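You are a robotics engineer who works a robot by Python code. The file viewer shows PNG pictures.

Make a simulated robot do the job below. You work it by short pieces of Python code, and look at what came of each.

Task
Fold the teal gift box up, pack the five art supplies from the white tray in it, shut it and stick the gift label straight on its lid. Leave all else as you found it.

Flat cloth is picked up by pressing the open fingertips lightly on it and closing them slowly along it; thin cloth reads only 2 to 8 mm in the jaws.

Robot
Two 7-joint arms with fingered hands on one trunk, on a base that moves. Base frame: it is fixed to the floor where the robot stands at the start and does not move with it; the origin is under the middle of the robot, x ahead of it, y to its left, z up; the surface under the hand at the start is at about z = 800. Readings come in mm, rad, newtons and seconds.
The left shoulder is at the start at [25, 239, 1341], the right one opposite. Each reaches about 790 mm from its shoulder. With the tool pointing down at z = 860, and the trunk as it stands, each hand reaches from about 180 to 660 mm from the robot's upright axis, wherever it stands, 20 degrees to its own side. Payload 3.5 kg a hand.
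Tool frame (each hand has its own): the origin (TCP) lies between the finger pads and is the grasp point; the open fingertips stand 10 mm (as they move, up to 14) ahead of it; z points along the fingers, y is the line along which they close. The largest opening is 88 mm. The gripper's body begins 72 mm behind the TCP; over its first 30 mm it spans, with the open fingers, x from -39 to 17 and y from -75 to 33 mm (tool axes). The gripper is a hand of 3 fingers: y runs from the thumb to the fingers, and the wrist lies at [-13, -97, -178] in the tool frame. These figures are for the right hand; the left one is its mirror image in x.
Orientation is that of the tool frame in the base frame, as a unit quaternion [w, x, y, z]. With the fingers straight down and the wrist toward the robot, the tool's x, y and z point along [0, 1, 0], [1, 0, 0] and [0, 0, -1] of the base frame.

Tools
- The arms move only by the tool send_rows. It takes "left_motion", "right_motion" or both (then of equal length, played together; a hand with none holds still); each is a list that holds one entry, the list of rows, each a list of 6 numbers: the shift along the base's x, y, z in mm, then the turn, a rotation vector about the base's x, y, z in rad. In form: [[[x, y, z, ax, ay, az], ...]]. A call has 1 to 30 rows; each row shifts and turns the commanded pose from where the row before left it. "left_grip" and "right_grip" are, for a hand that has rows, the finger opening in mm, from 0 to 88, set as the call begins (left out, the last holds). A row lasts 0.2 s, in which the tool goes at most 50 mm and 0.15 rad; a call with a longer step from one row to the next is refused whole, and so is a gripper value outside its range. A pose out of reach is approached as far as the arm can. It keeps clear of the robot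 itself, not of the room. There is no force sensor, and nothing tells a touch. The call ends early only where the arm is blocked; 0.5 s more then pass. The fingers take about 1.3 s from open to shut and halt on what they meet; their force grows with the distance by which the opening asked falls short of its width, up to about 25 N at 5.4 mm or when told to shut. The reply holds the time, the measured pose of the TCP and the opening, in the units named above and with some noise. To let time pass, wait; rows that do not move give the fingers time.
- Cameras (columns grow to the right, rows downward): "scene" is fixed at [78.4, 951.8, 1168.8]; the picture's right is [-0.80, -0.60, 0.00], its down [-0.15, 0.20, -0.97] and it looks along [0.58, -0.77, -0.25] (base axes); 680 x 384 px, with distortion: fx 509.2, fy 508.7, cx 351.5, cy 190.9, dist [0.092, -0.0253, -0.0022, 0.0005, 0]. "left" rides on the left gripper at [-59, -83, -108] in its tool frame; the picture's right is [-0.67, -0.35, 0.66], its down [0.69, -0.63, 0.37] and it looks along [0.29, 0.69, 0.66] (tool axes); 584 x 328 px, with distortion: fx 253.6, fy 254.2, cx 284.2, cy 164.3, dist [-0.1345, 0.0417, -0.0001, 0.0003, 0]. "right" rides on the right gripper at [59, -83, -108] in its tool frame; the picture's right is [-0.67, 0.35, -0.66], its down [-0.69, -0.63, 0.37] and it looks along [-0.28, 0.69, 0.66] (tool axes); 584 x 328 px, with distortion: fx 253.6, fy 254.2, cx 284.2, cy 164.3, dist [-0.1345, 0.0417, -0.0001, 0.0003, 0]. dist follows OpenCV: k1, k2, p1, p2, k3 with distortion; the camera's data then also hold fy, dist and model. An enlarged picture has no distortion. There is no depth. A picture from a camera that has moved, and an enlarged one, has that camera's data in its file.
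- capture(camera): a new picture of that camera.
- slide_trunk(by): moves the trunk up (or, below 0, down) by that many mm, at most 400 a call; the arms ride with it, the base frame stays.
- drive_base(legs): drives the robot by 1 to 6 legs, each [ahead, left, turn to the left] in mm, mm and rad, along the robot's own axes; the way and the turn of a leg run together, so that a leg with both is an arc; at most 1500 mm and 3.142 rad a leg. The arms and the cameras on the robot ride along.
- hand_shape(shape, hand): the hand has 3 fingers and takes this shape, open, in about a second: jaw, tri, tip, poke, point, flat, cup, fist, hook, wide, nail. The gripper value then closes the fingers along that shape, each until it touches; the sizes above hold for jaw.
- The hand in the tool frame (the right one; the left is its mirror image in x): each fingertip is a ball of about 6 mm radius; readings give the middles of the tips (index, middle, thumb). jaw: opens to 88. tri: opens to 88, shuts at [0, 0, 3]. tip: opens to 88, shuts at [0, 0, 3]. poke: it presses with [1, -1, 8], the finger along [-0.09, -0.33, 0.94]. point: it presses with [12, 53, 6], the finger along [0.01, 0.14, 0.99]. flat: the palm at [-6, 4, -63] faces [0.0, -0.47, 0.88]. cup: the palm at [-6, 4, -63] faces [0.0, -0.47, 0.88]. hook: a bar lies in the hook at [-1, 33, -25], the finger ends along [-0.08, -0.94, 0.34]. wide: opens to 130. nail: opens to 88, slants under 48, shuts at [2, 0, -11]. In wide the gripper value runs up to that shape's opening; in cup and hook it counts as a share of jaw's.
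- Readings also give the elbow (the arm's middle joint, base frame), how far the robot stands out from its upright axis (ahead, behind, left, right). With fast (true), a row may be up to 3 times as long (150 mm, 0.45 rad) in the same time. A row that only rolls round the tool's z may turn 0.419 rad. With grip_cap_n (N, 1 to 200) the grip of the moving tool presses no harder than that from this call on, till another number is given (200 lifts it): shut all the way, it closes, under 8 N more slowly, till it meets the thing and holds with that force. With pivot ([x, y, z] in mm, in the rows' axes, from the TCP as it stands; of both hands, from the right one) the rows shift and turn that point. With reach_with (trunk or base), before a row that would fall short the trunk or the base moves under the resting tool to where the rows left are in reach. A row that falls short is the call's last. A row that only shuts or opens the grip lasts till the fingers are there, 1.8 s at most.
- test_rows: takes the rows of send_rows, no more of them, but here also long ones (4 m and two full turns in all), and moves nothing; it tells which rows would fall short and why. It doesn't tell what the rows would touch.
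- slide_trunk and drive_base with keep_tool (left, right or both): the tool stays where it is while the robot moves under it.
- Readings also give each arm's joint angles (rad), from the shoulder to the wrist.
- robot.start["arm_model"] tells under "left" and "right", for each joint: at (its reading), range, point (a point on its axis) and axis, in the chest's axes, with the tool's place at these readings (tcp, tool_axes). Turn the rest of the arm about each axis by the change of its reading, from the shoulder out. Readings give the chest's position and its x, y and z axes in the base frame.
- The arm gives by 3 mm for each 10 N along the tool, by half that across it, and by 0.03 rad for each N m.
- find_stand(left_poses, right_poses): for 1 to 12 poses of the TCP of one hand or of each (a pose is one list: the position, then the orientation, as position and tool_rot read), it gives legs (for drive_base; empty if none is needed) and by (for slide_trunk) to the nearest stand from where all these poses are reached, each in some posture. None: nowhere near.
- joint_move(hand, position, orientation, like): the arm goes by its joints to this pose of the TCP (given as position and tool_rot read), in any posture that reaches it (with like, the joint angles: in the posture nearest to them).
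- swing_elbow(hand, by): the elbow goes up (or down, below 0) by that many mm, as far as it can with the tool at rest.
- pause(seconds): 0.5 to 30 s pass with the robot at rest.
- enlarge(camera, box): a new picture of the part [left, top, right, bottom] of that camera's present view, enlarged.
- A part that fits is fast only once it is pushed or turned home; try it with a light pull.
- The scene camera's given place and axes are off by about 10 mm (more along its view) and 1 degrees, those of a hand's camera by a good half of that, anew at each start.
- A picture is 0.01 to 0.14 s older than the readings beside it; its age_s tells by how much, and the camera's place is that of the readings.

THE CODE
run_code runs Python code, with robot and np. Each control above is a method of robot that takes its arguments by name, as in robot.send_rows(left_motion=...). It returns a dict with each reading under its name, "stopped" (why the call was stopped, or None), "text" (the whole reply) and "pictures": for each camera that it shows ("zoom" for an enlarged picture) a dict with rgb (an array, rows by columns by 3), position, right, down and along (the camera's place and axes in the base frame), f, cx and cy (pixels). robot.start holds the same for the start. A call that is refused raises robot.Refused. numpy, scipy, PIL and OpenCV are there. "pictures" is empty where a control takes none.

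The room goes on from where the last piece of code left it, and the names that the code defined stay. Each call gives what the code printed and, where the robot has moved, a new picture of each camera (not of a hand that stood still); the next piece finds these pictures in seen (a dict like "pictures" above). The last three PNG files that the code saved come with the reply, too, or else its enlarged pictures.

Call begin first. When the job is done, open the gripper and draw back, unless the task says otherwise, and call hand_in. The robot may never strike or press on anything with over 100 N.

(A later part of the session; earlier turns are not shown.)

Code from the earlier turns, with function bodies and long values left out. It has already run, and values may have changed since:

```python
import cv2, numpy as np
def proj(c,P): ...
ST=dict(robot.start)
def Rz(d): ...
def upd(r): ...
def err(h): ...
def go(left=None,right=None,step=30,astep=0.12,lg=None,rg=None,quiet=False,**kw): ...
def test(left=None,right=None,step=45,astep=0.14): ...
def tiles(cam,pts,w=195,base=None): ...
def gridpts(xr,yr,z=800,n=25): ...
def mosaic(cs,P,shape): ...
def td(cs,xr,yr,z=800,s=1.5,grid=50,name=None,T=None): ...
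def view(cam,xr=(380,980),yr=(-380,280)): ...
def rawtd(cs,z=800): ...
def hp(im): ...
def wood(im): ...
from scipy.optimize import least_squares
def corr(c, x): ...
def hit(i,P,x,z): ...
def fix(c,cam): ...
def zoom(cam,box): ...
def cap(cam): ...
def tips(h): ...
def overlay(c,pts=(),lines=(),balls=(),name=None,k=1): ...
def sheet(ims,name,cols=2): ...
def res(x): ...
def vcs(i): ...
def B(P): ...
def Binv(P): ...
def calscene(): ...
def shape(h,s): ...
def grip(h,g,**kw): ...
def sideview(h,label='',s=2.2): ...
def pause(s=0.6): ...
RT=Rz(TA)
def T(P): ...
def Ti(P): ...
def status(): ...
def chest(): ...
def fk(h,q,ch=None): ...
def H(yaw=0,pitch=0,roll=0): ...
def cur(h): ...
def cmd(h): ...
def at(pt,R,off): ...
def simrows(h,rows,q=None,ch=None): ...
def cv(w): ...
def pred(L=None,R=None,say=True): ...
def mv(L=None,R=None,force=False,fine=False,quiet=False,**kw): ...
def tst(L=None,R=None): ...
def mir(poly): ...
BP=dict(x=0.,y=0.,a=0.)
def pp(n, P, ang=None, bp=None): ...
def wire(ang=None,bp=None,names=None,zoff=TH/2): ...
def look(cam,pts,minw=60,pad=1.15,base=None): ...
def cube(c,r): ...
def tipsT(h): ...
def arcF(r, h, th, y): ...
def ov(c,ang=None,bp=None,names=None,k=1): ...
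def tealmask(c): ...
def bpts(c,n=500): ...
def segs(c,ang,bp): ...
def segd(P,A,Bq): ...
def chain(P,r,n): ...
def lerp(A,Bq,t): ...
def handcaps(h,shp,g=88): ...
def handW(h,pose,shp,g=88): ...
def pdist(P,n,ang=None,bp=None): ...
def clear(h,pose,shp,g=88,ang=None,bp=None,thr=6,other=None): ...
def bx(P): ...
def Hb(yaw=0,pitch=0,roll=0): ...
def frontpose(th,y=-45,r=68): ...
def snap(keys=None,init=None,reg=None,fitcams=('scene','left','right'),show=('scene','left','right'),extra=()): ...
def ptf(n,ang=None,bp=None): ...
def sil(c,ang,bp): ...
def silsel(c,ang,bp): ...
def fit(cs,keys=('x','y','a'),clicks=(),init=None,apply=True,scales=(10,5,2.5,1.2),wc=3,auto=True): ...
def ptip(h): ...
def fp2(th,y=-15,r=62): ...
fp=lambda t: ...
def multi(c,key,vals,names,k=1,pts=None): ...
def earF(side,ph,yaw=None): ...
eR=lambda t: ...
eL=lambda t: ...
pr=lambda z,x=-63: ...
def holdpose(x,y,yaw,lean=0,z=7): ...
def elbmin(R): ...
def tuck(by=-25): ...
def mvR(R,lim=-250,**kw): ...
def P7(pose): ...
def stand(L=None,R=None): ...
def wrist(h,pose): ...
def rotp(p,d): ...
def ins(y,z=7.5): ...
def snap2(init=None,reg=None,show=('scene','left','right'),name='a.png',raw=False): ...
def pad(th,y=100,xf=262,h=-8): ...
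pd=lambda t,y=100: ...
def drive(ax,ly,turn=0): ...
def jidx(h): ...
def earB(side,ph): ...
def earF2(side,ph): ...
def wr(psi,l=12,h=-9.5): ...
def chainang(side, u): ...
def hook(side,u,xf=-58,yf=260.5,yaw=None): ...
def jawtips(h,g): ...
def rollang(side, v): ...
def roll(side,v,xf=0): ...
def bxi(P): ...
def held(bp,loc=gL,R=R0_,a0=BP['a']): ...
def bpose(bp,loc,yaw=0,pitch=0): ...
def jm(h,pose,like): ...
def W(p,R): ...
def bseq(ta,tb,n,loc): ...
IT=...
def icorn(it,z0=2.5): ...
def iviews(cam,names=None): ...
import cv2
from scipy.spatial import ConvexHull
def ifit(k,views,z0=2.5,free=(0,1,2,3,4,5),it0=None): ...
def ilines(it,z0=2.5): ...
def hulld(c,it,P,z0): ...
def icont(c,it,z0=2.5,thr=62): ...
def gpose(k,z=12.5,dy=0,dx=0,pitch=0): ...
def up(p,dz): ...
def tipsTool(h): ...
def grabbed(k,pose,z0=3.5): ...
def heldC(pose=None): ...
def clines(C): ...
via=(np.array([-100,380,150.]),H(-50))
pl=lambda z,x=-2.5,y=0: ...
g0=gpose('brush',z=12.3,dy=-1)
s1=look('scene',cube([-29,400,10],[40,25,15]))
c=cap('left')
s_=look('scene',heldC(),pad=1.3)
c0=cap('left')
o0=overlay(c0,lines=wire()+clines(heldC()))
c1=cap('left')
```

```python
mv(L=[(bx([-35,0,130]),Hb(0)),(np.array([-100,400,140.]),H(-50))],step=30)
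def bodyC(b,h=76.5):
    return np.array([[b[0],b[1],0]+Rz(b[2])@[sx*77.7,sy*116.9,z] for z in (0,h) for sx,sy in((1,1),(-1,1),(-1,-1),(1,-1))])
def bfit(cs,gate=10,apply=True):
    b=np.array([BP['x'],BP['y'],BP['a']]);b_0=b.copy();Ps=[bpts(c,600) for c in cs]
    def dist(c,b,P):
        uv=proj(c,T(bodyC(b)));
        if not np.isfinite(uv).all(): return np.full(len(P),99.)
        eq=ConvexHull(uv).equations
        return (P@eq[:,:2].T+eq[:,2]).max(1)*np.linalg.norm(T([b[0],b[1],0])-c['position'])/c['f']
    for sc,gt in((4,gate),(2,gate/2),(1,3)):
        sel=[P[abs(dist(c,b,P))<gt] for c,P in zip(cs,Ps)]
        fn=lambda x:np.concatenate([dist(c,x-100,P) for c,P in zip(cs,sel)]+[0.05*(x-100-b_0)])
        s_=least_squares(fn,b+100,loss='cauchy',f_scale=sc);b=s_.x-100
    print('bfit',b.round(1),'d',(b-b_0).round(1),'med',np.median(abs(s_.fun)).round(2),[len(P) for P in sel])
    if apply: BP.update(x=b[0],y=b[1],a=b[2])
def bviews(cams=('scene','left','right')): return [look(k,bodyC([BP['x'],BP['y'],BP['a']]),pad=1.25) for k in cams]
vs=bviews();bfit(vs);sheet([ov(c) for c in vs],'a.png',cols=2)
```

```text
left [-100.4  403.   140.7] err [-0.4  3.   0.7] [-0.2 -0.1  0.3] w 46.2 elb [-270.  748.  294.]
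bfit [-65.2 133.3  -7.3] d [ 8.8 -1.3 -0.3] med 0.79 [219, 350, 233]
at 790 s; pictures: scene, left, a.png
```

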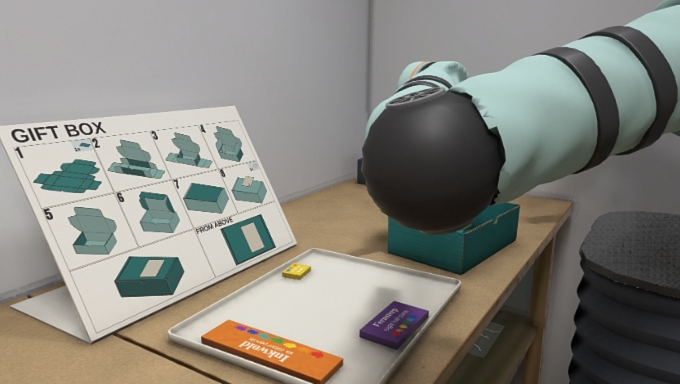

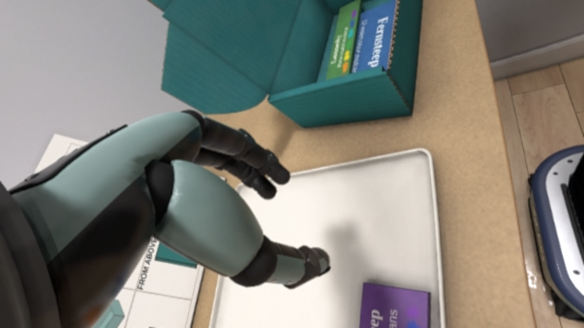

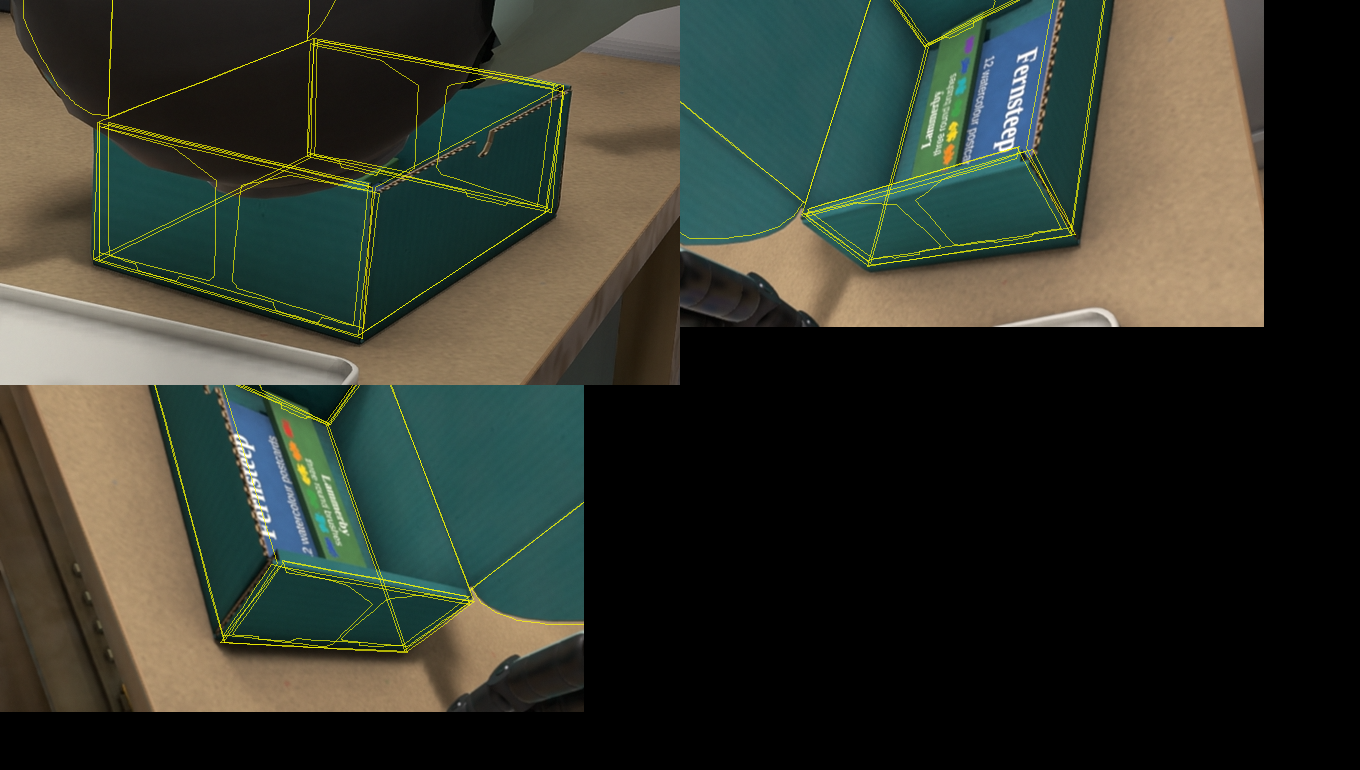

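```python
BP.update(x=-66.5,y=135,a=-7.2)
def thumbpose(k,gap_c,z,g=76,dx=0):
    x,y,a,L,Wd,h=IT[k];R=H(a-90,0)
    return at(np.array([x,y,z])+Rz(a)@[dx,Wd/2+gap_c,0],R,jawtips('left',g)[1])
tp=thumbpose('pencil',4.5,17.5)
pred(L=[up(tp,80),tp])
mv(L=[(np.array([-50,540,110.]),H(-75)),up(tp,70)],lg=76,step=30)
mv(L=up(tp,14),step=12,fine=True);pause(0.5)
c=look('left',np.array(cube([-30,650,14],[60,25,10])));s_=look('scene',cube([-14,650,18],[40,25,15]))
print(tipsT('left').round(1))
I=td(cap('left'),(-160,60),(560,700),z=14.4,s=2.7,T=T,grid=10)
sheet([overlay(c,lines=ilines(IT['pencil'],3.5),balls=T(tipsT('left'))),overlay(s_,lines=ilines(IT['pencil'],3.5),balls=T(tipsT('left'))),I],'a.png',cols=2)
```

```text
pred left elbow end [-283.  748.  267.] min y 748.0 min z 267.0 q [ 0.71  1.06 -0.72  1.25  2.34 -1.49 -1.06] short 0.0 
left [-14.8 613.9  90.1] err [-1.2  1.6  0.6] [-0.2 -0.   0.1] w 77.5 elb [-286.  766.  304.]
left [-13.9 612.3  33.7] err [-0.3 -0.   0.2] [-0.2 -0.   0.1] w 77.5 elb [-284.  750.  268.]
[[-17.8 568.5  30.7]
 [ -3.3 569.3  30.1]
 [-15.1 658.3  31. ]]
at 795 s; pictures: scene, left, a.png
```

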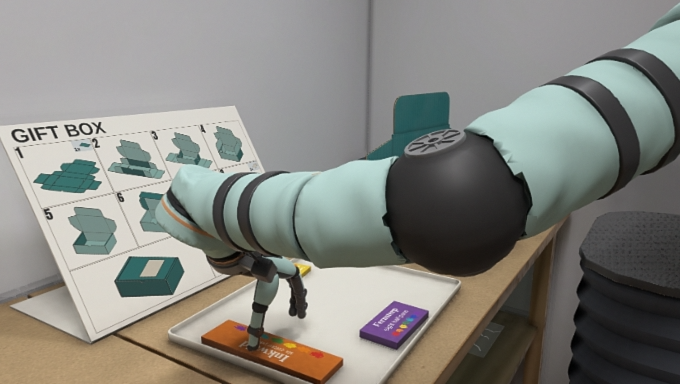

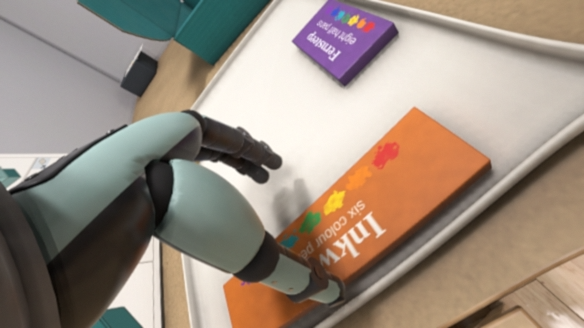

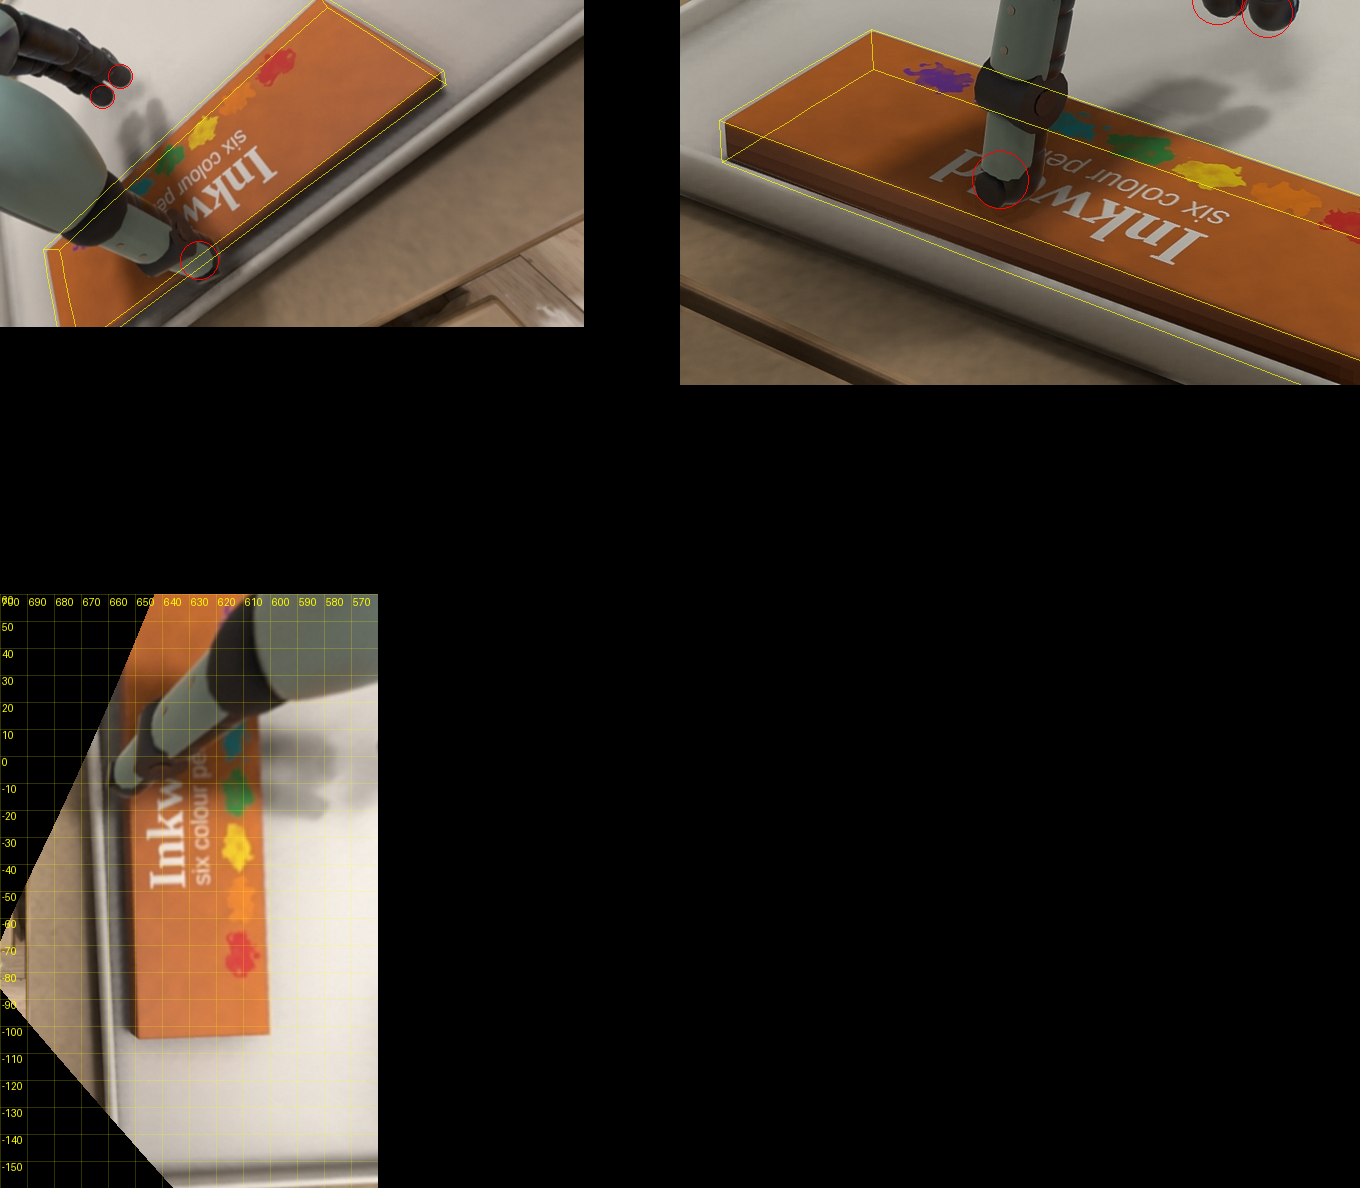

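```python
tp=thumbpose('pencil',3.8,17.0)
mv(L=up(tp,4),step=6,quiet=True);mv(L=tp,step=2);pause(0.5);print(tipsT('left').round(1))
s1=look('scene',cube([-14,645,18],[50,30,15]))
dv=Rz(IT['pencil'][2])@np.array([0,-1,0.])
mv(L=[(tp[0]+dv*4+[0,0,-0.5],tp[1]),(tp[0]+dv*10+[0,0,-2],tp[1]),(tp[0]+dv*20+[0,0,-3],tp[1])],step=3);pause(0.5)
s2=look('scene',cube([-14,645,18],[50,30,15]))
sheet([s1,s2,cap('left')],'a.png',cols=2)
```

```text
left [-14.2 611.7  20.3] err [-0.6 -0.   1.3] [0.2 0.  0.1] w 77.6 elb [-283.  746.  265.]
[[-18.2 567.9  16.6]
 [ -3.6 568.7  16. ]
 [-15.5 657.7  17.9]]
left [-13.5 594.1  16.5] err [-0.5  2.4  0.5] [0.5 0.  0.1] w 76.3 elb [-280.  742.  260.]
at 800 s; pictures: scene, left, a.png
```

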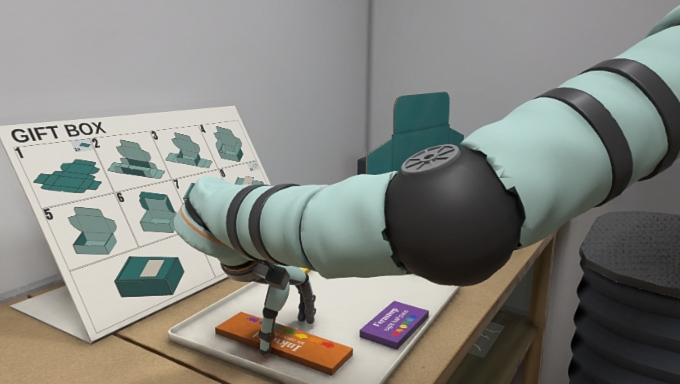

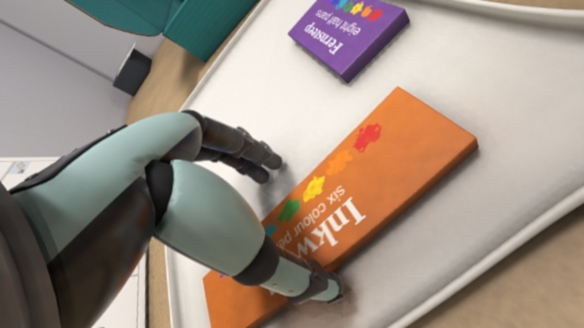

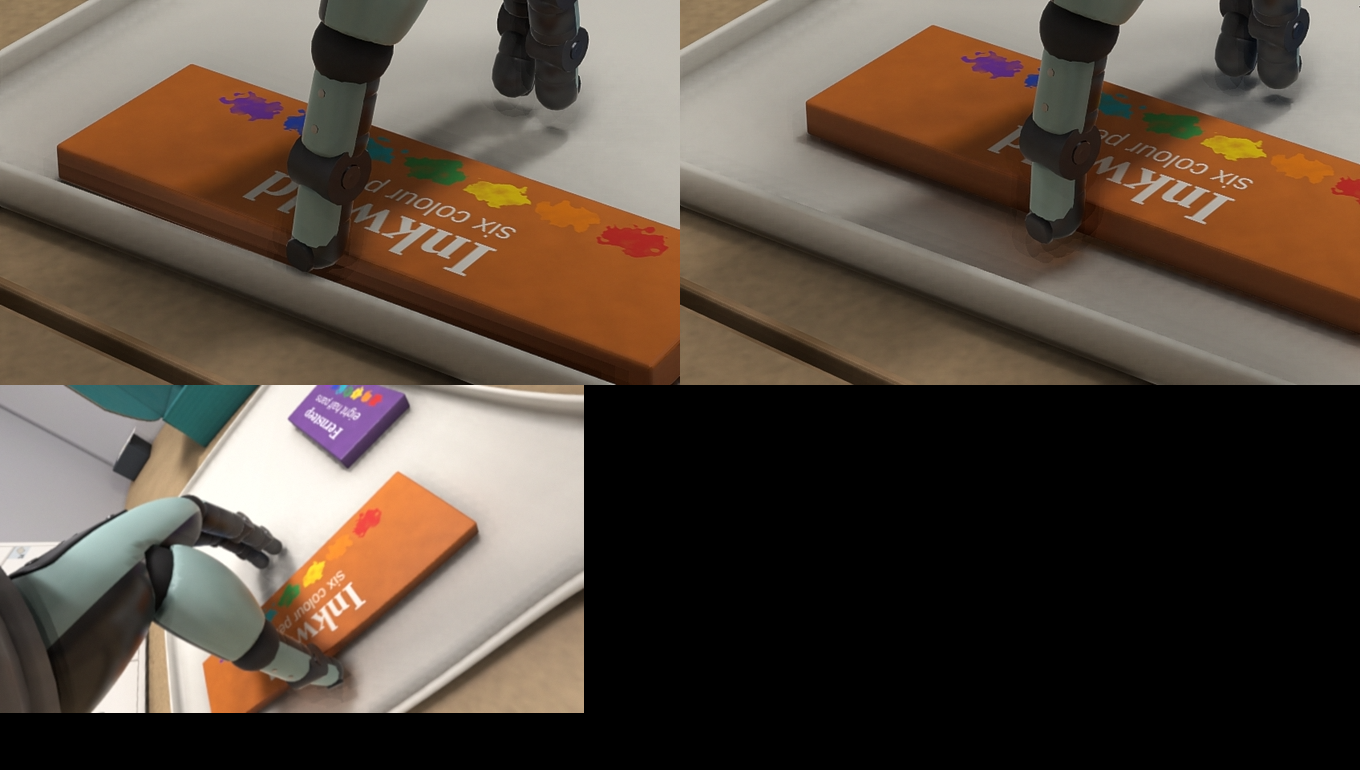

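```python
IT['pencil'][1]-=17.5;IT['pencil'][0]+=0.5
g0=gpose('pencil',z=13)
mv(L=up(g0,4),lg=64,step=5);pause(0.5)
c=cap('left');s_=look('scene',icorn(IT['pencil']),pad=1.3)
a_=ifit('pencil',[c,s_],z0=3.5,free=(0,1,2));IT['pencil']=a_
g0=gpose('pencil',z=13)
mv(L=g0,step=3,fine=True)
mv(L=g0,lg=35,grip_cap_n=14);pause(1);print(ST['left_gripper_width'],tipsT('left').round(1),err('left')[0]@RT)
grabbed('pencil',g0)
mv(L=up(g0,40),step=8);pause(0.5)
c=cap('left');s_=look('scene',heldC(),pad=1.3)
sheet([overlay(s_,lines=clines(heldC())),overlay(c,lines=clines(heldC()))],'a.png',cols=2)
```

```text
left [-14.1 608.5  19.4] err [-0.5 -0.7  2.4] [ 0.1 -0.1  0.2] w 61.5 elb [-283.  747.  265.]
pencil [-13.1 602.4   1.9 181.9  50.2  10.9] med 0.51 [159, 166]
left [-15.2 603.9  12.9] err [-2.2  1.6 -0.1] [0.1 0.  0.4] w 63.1 elb [-284.  744.  261.]
left [-15.5 603.1  12.1] err [-2.5  0.7 -0.9] [0.1 0.1 0.4] w 44.6 elb [-284.  744.  261.]
44.9 [[-19.3 574.7   9.7]
 [ -4.7 575.6   9.1]
 [-17.1 632.9   9.3]] [-2.384  0.497 -0.9  ]
left [-14.5 603.2  52.2] err [-1.4  0.8 -0.8] [0.1 0.1 0.4] w 44.6 elb [-284.  753.  280.]
at 807 s; pictures: scene, left, a.png
```

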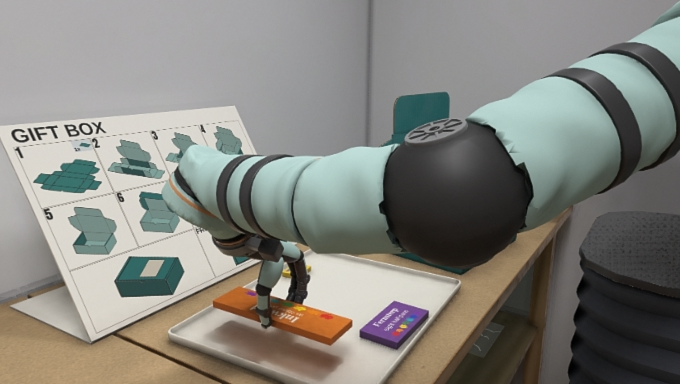

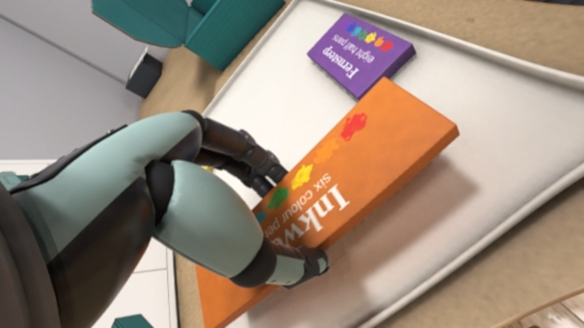

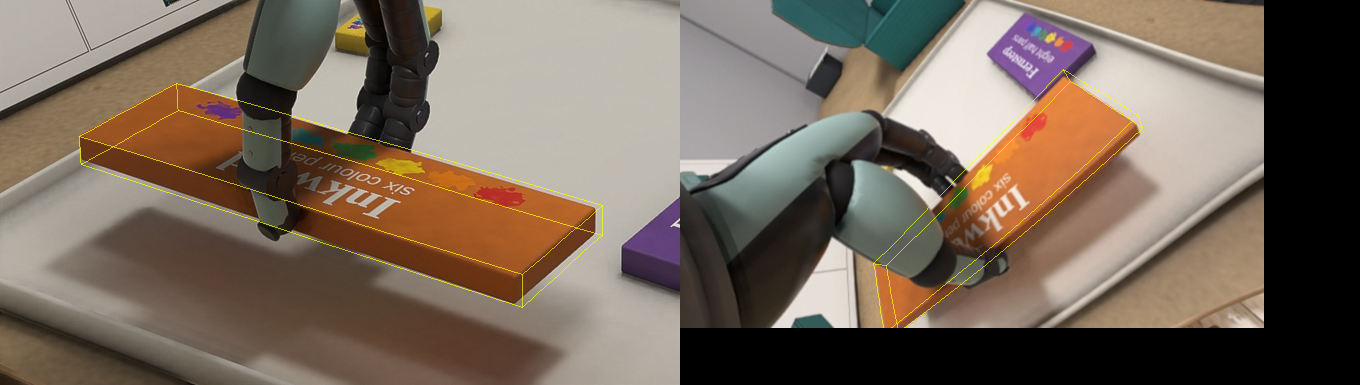

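```python
mv(L=[(np.array([-35,560,130.]),H(-80)),via,(bx([-31,0,130]),Hb(0))],step=25,astep=0.1)
mv(L=pl(95,-31,0),step=15,fine=True)
def TB(P): return T(bx(P))
c0=cap('left');cr=look('right',bodyC([BP['x'],BP['y'],BP['a']]))
I1=td(c0,(-90,90),(-125,125),z=20.5,s=2.3,T=TB,grid=20);I2=td(cr,(-90,90),(-125,125),z=20.5,s=2.3,T=TB,grid=20)
print([bxi(v).round(1) for v in heldC()[:4]])
sheet([overlay(c0,lines=wire()+clines(heldC())),ov(cr),I1,I2],'a.png',cols=2)
```

```text
left [-98.3 138.6 129.4] err [-1.  -0.2 -0.6] [-0.2  0.1  0.3] w 43.4 elb [-157.  447.  276.]
left [-97.2 139.5  93.8] err [ 0.1  0.7 -1.2] [-0.1 -0.1 -0.2] w 43.1 elb [-165.  451.  258.]
[array([-55.7,  91.7,  84.1]), array([-56.4, -90.2,  84.4]), array([ -6.3, -90.4,  84.5]), array([-5.6, 91.5, 84.2])]
at 815 s; pictures: scene, left, a.png
```

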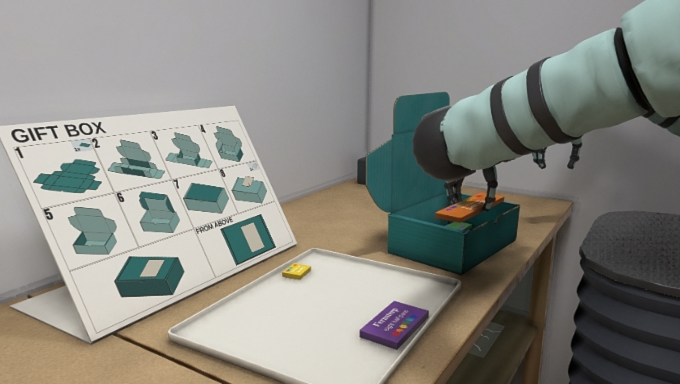

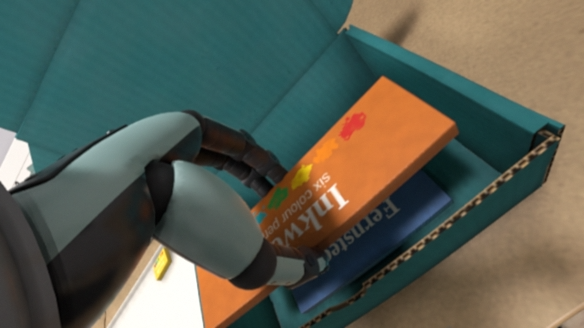

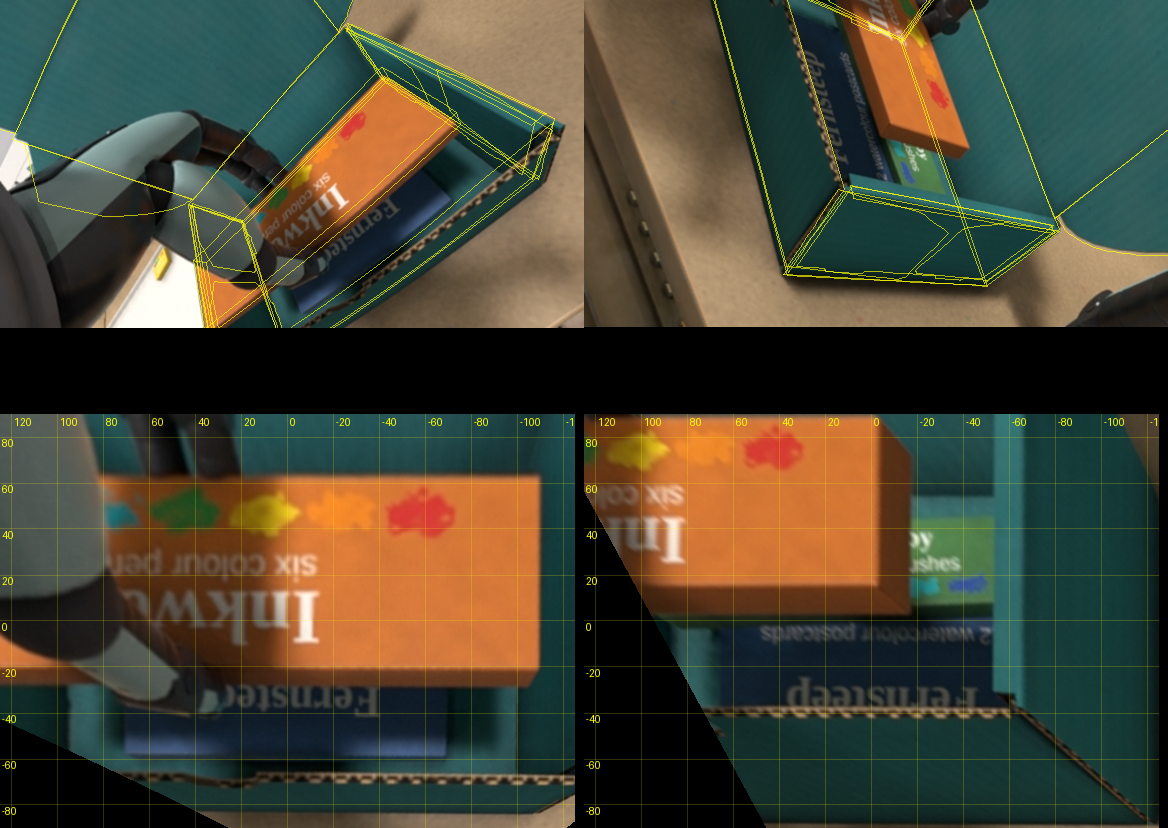

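```python
mv(L=pl(32,-32,0),step=12);mv(L=pl(22,-32,0),step=3);pause(0.5);print(err('left')[0]@RT)
c1=cap('left')
mv(L=pl(22,-32,0),lg=53);pause(0.6)
mv(L=pl(40,-32,0),step=6,quiet=True);mv(L=[pl(90,-25,0),pl(110,-10,20)],step=15)
c0=cap('left');I1=td(c0,(-90,90),(-125,125),z=21.5,s=2.3,T=TB,grid=20)
sheet([c1,ov(c0),I1,ov(look('scene',bodyC([BP['x'],BP['y'],BP['a']])))],'a.png',cols=2)
```

```text
left [-98.8 139.3  30.6] err [-0.6  0.3 -1.4] [ 0.   0.  -0.2] w 43.1 elb [-177.  453.  231.]
left [-97.7 139.7  20.8] err [ 0.6  0.7 -1.2] [-0.1 -0.1 -0.2] w 43.1 elb [-184.  452.  230.]
[ 0.57   0.679 -1.2  ]
left [-97.4 139.4  20.7] err [ 0.8  0.4 -1.3] [-0.1 -0.1 -0.2] w 53.3 elb [-183.  450.  231.]
left [-75.  156.8 111. ] err [-1.1  0.7  1. ] [-0.1 -0.1 -0.2] w 53.8 elb [-157.  469.  272.]
at 823 s; pictures: scene, left, a.png
```

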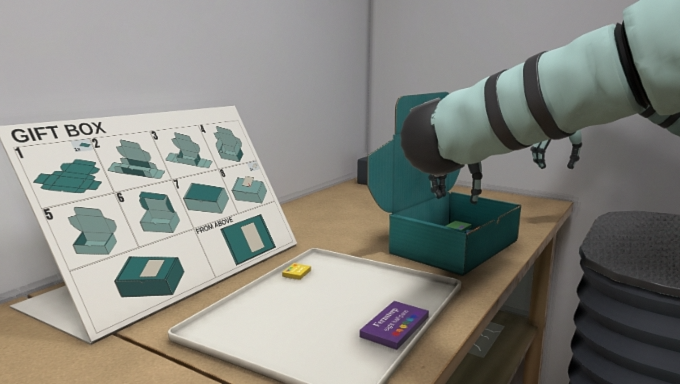

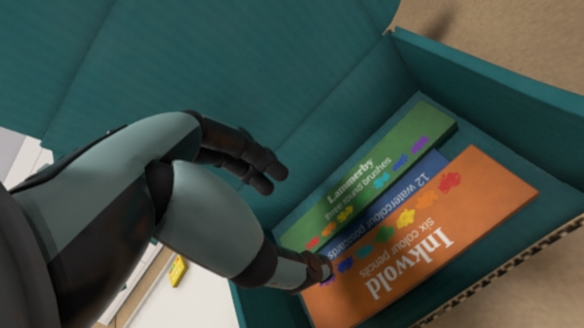

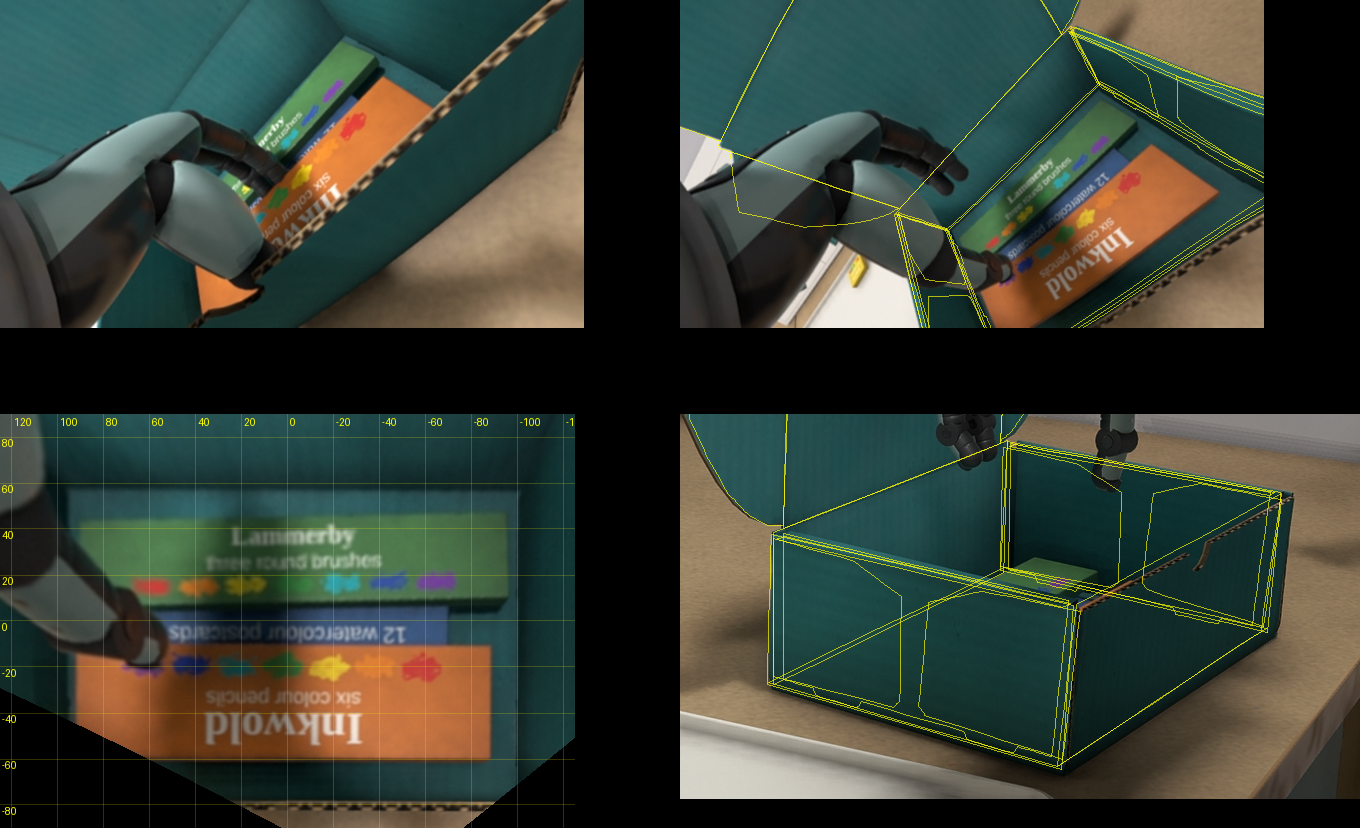

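```python
mv(L=[(bx([-35,0,130]),Hb(0)),(np.array([-100,400,140.]),H(-50))],step=30)
shape('left','wide')
vs=bviews();bfit(vs)
g0=gpose('pans',z=9.5)
pred(L=[up(g0,60),g0])
mv(L=up(g0,50),lg=114,fine=True);pause(0.5)
c=cap('left');s_=look('scene',icorn(IT['pans']),pad=1.6)
sheet([overlay(c,lines=ilines(IT['pans'],3.5),balls=T(tipsT('left'))),overlay(s_,lines=ilines(IT['pans'],3.5),balls=T(tipsT('left')))]+[ov(v) for v in vs[:2]],'a.png',cols=2)
```

```text
left [-99.9 400.  140.3] err [0.1 0.  0.3] [ 0.   0.  -0.3] w 53.8 elb [-258.  753.  317.]
bfit [-66.2 131.   -7.6] d [ 0.3 -4.  -0.4] med 0.89 [229, 155, 140]
pred left elbow end [-307.  766.  279.] min y 757.0 min z 279.0 q [ 0.66  1.17 -0.95  1.88  1.98 -1.03 -0.75] short 0.0 
left [-115.4  486.8   58.2] err [-0.7  0.9 -1.3] [ 0.6  0.1 -0. ] w 114.2 elb [-309.  778.  308.]
at 830 s; pictures: scene, left, a.png
```

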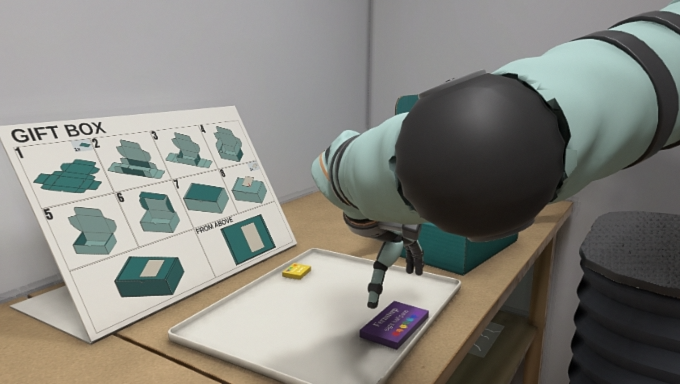

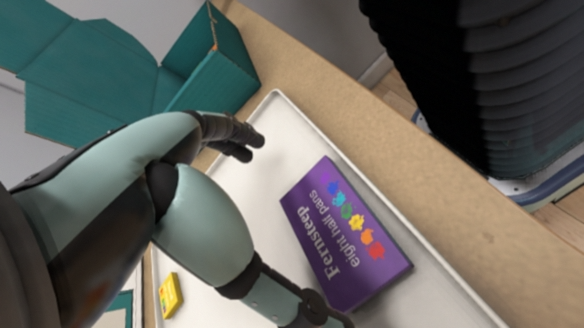

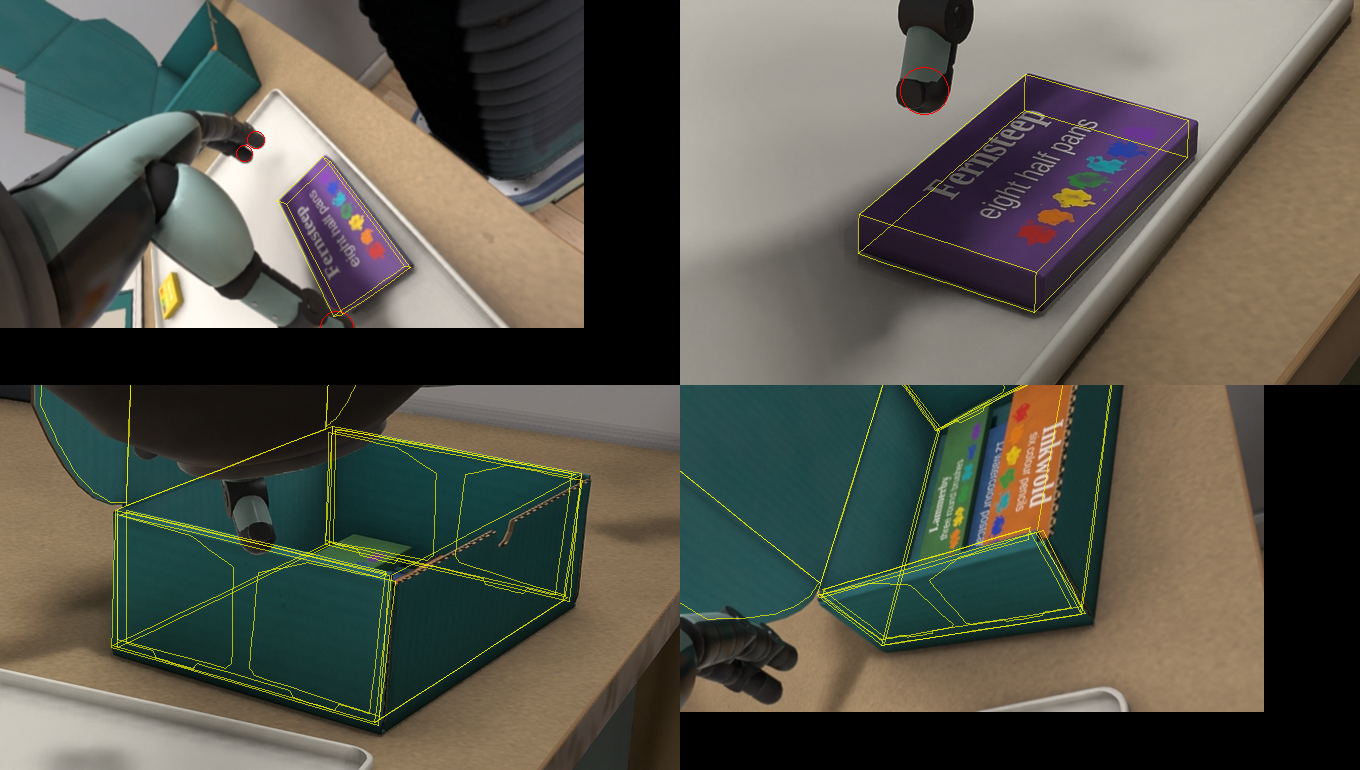

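```python
def bpts2(c,n=600):
    f_=cv2.GaussianBlur(c['rgb'].astype(np.float32),(0,0),0.8)
    mk=((f_[...,1]>1.25*f_[...,0])&(f_[...,2]>1.15*f_[...,0])&(f_[...,1]>14)&(f_[...,2]<1.35*f_[...,1])).astype(np.uint8)
    mk=cv2.morphologyEx(mk,cv2.MORPH_OPEN,np.ones((3,3),np.uint8))
    bg=((f_[...,0]>=1.0*f_[...,1])&(f_[...,0]>45)).astype(np.uint8);bg=cv2.morphologyEx(bg,cv2.MORPH_OPEN,np.ones((3,3),np.uint8))
    e=(mk-cv2.erode(mk,np.ones((3,3),np.uint8)))&cv2.dilate(bg,np.ones((9,9),np.uint8))
    e[:3]=0;e[-3:]=0;e[:,:3]=0;e[:,-3:]=0
    v,u=np.nonzero(e);P=np.c_[u,v].astype(float)
    return P[np.random.default_rng(0).choice(len(P),n,replace=False)] if len(P)>n else P
bpts_old=bpts;bpts=bpts2
bfit(vs)
IT['pans'][0]-=0.7
g0=gpose('pans',z=9.5,dy=0.7)
mv(L=up(g0,8),step=10,quiet=True);mv(L=g0,step=4)
mv(L=g0,lg=85,grip_cap_n=14);pause(1);print(ST['left_gripper_width'],tipsT('left').round(1),err('left')[0]@RT)
grabbed('pans',g0)
mv(L=up(g0,40),step=8);pause(0.5)
c=cap('left');s_=look('scene',heldC(),pad=1.5)
sheet([overlay(s_,lines=clines(heldC())),overlay(c,lines=clines(heldC()))]+[ov(v) for v in vs],'a.png',cols=2)
```

```text
bfit [-68.5 133.7  -7.4] d [-2.3  2.6  0.3] med 0.61 [325, 333, 177]
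left [-113.6  486.3    9.6] err [1.  0.4 0.1] [ 0.7  0.1 -0. ] w 114.2 elb [-307.  765.  278.]
left [-113.8  485.8   11.1] err [ 0.9 -0.   1.6] [ 0.5 -0.1  0.1] w 94.2 elb [-307.  764.  278.]
94.0 [[-118.9  432.    11.3]
 [-103.6  431.8   10.3]
 [-112.9  539.9   13. ]] [ 0.989 -0.056  1.7  ]
left [-115.   485.9   49. ] err [-0.3  0.1 -0.5] [ 0.7  0.  -0. ] w 93.7 elb [-303.  775.  302.]
at 836 s; pictures: scene, left, a.png
```

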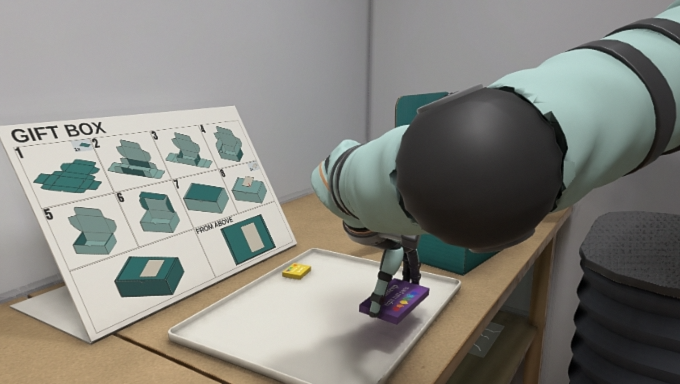

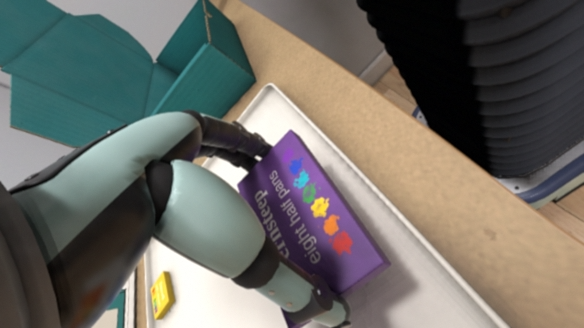

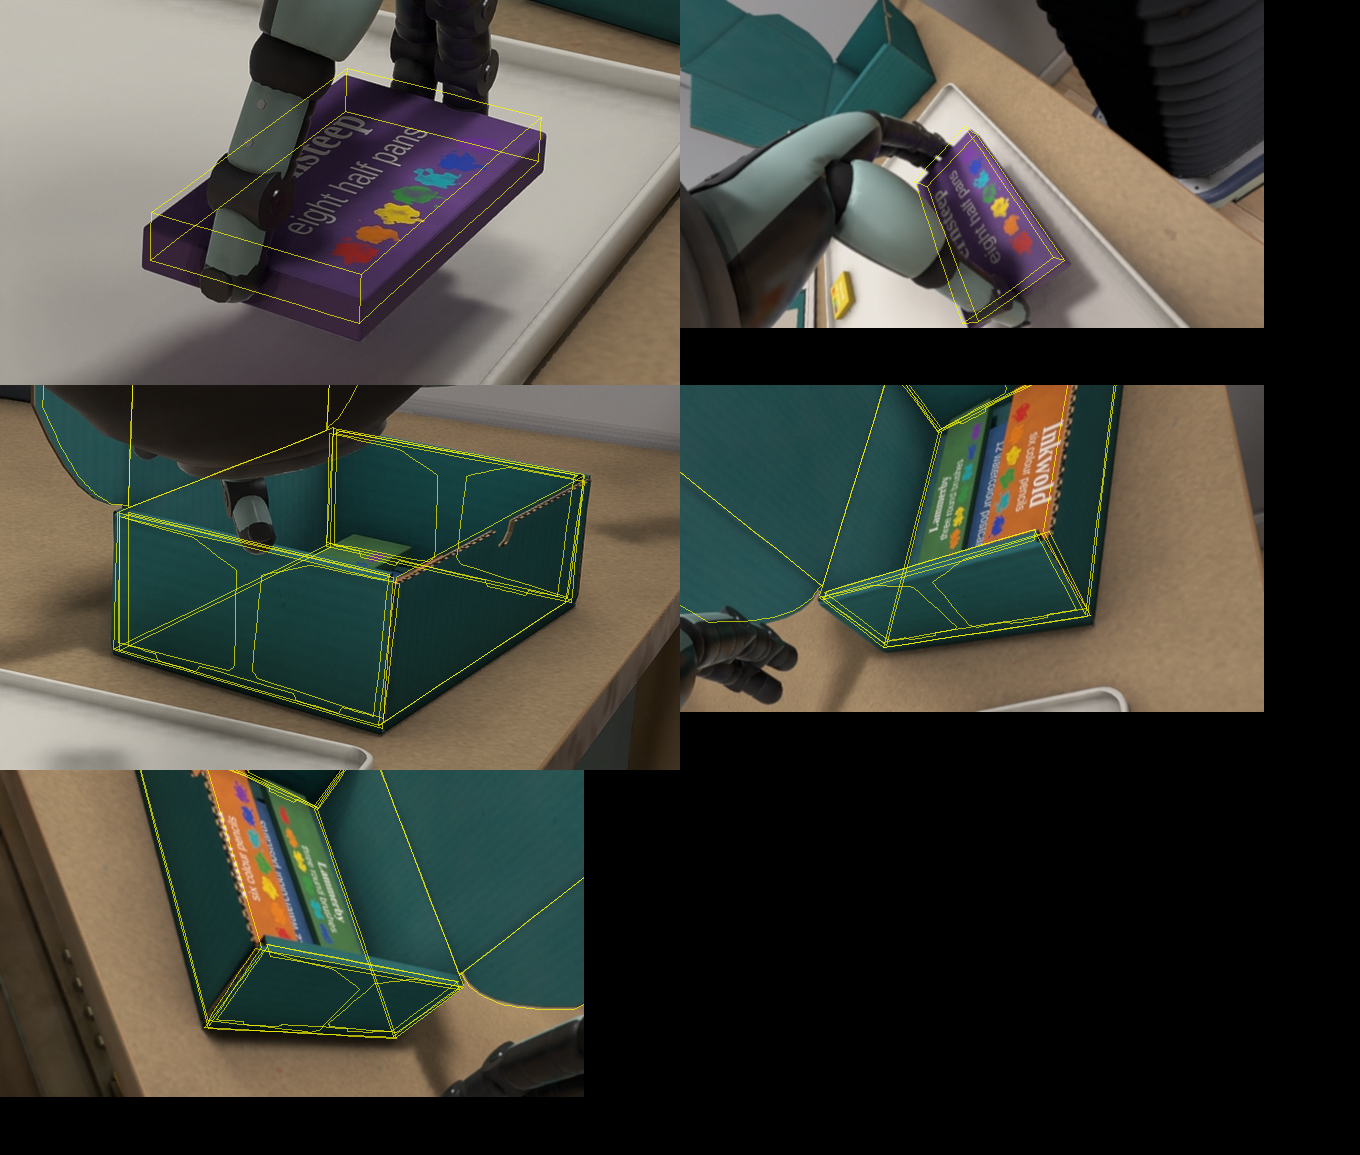

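```python
mv(L=[(np.array([-110,460,130.]),H(-80)),via,(bx([-25,-20,130]),Hb(0))],step=25,astep=0.1)
mv(L=pl(95,-5,-28),step=15,fine=True)
o0=overlay(cap('left'),lines=wire()+clines(heldC()))
mv(L=pl(40,-5,-28),step=12);mv(L=pl(31,-5,-28),step=3);pause(0.5);print(err('left')[0]@RT)
c1=cap('left')
mv(L=pl(31,-5,-28),lg=105);pause(0.6)
mv(L=pl(50,-5,-28),step=6,quiet=True);mv(L=[pl(100,-5,-28),pl(120,-15,20)],step=15)
c0=cap('left');I1=td(c0,(-90,90),(-125,125),z=30,s=2.3,T=TB,grid=20)
sheet([o0,c1,ov(c0),ov(look('scene',bodyC([BP['x'],BP['y'],BP['a']])))],'a.png',cols=2)
```

```text
left [-95.8 117.6 129.3] err [ 0.   0.6 -0.7] [0.  0.5 0.1] w 78.9 elb [-158.  427.  298.]
left [-77.9 105.8  93.9] err [-0.9 -0.7 -1.1] [-0.1 -0.2 -0.1] w 80.4 elb [-164.  421.  282.]
left [-76.6 105.7  40.9] err [ 0.4 -0.8  0.9] [ 0.1 -0.1 -0.1] w 80.4 elb [-173.  418.  258.]
left [-77.5 105.6  36.9] err [-0.5 -1.   5.9] [-0.2  0.9 -0.1] w 80.5 elb [-175.  417.  254.]
[-1.749 -0.225  5.5  ]
left [-78.8 105.8  35. ] err [-1.8 -0.7  4. ] [0.  0.8 0.1] w 99.6 elb [-176.  417.  254.]
left [-81.4 156.  119.7] err [-0.7  0.6 -0.3] [-0.   0.  -0.1] w 101.7 elb [-149.  470.  283.]
at 856 s; pictures: scene, left, a.png
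```

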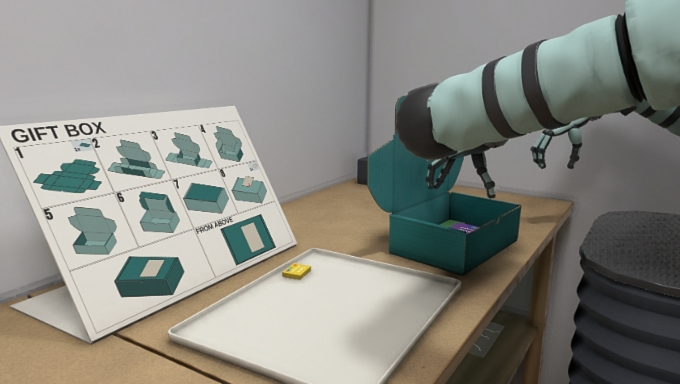

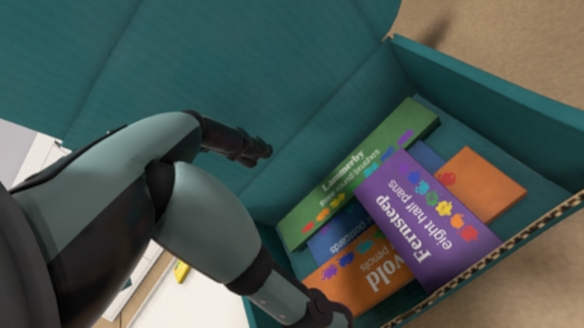

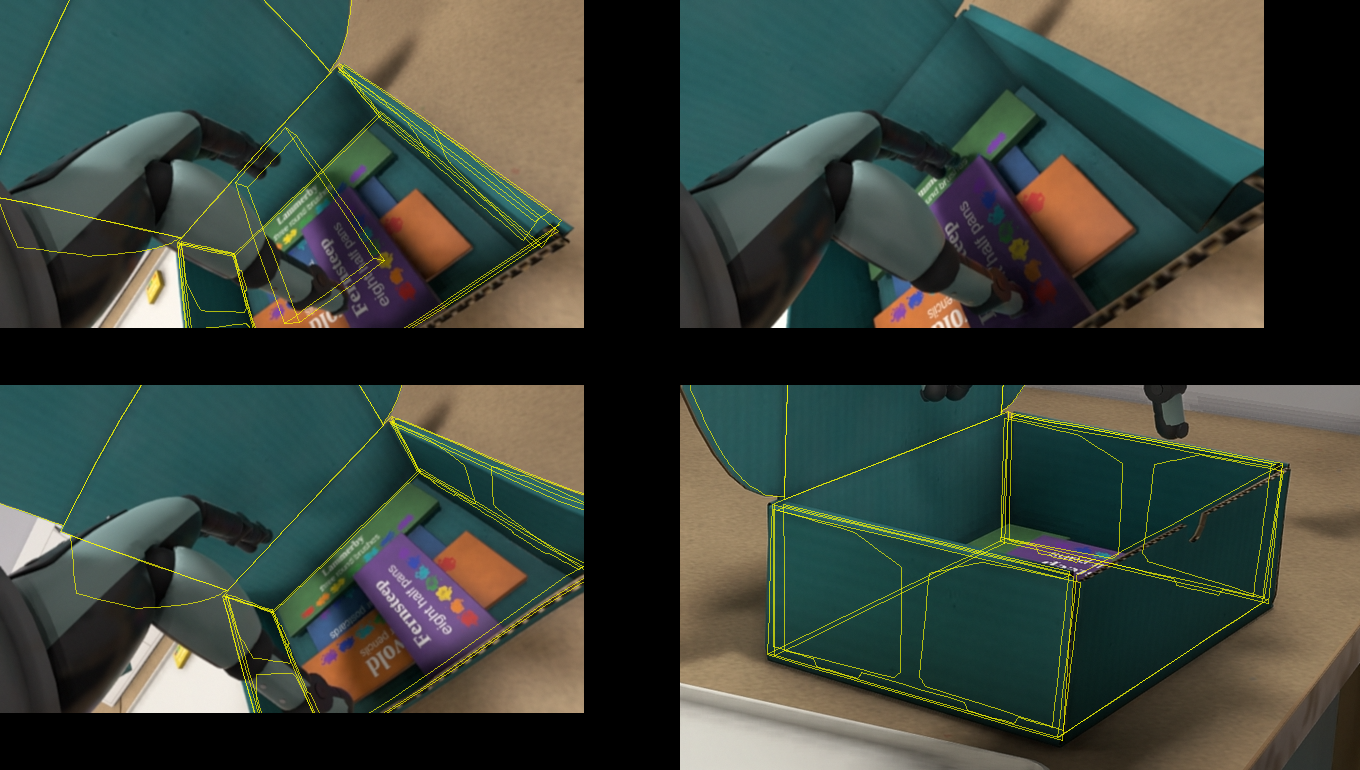

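```python
shape('left','jaw')
mv(L=(bx([20,45,130]),Hb(-20,20)),lg=0);pause(0.8)
c0=cap('left');cr=look('right',bodyC([BP['x'],BP['y'],BP['a']]));cs_=look('scene',bodyC([BP['x'],BP['y'],BP['a']]))
I1=td(c0,(-90,90),(-125,125),z=34,s=2.3,T=TB,grid=20);I2=td(c0,(-90,90),(-125,125),z=21,s=2.3,T=TB,grid=20)
sheet([ov(c0),cr,I1,I2],'a.png',cols=2)
```

```text
left [-43.7 176.1 130.4] err [-0.9  0.4  0.4] [-0.   0.2  0.1] w 43.1 elb [-142.  482.  306.]
at 859 s; pictures: scene, left, a.png
```

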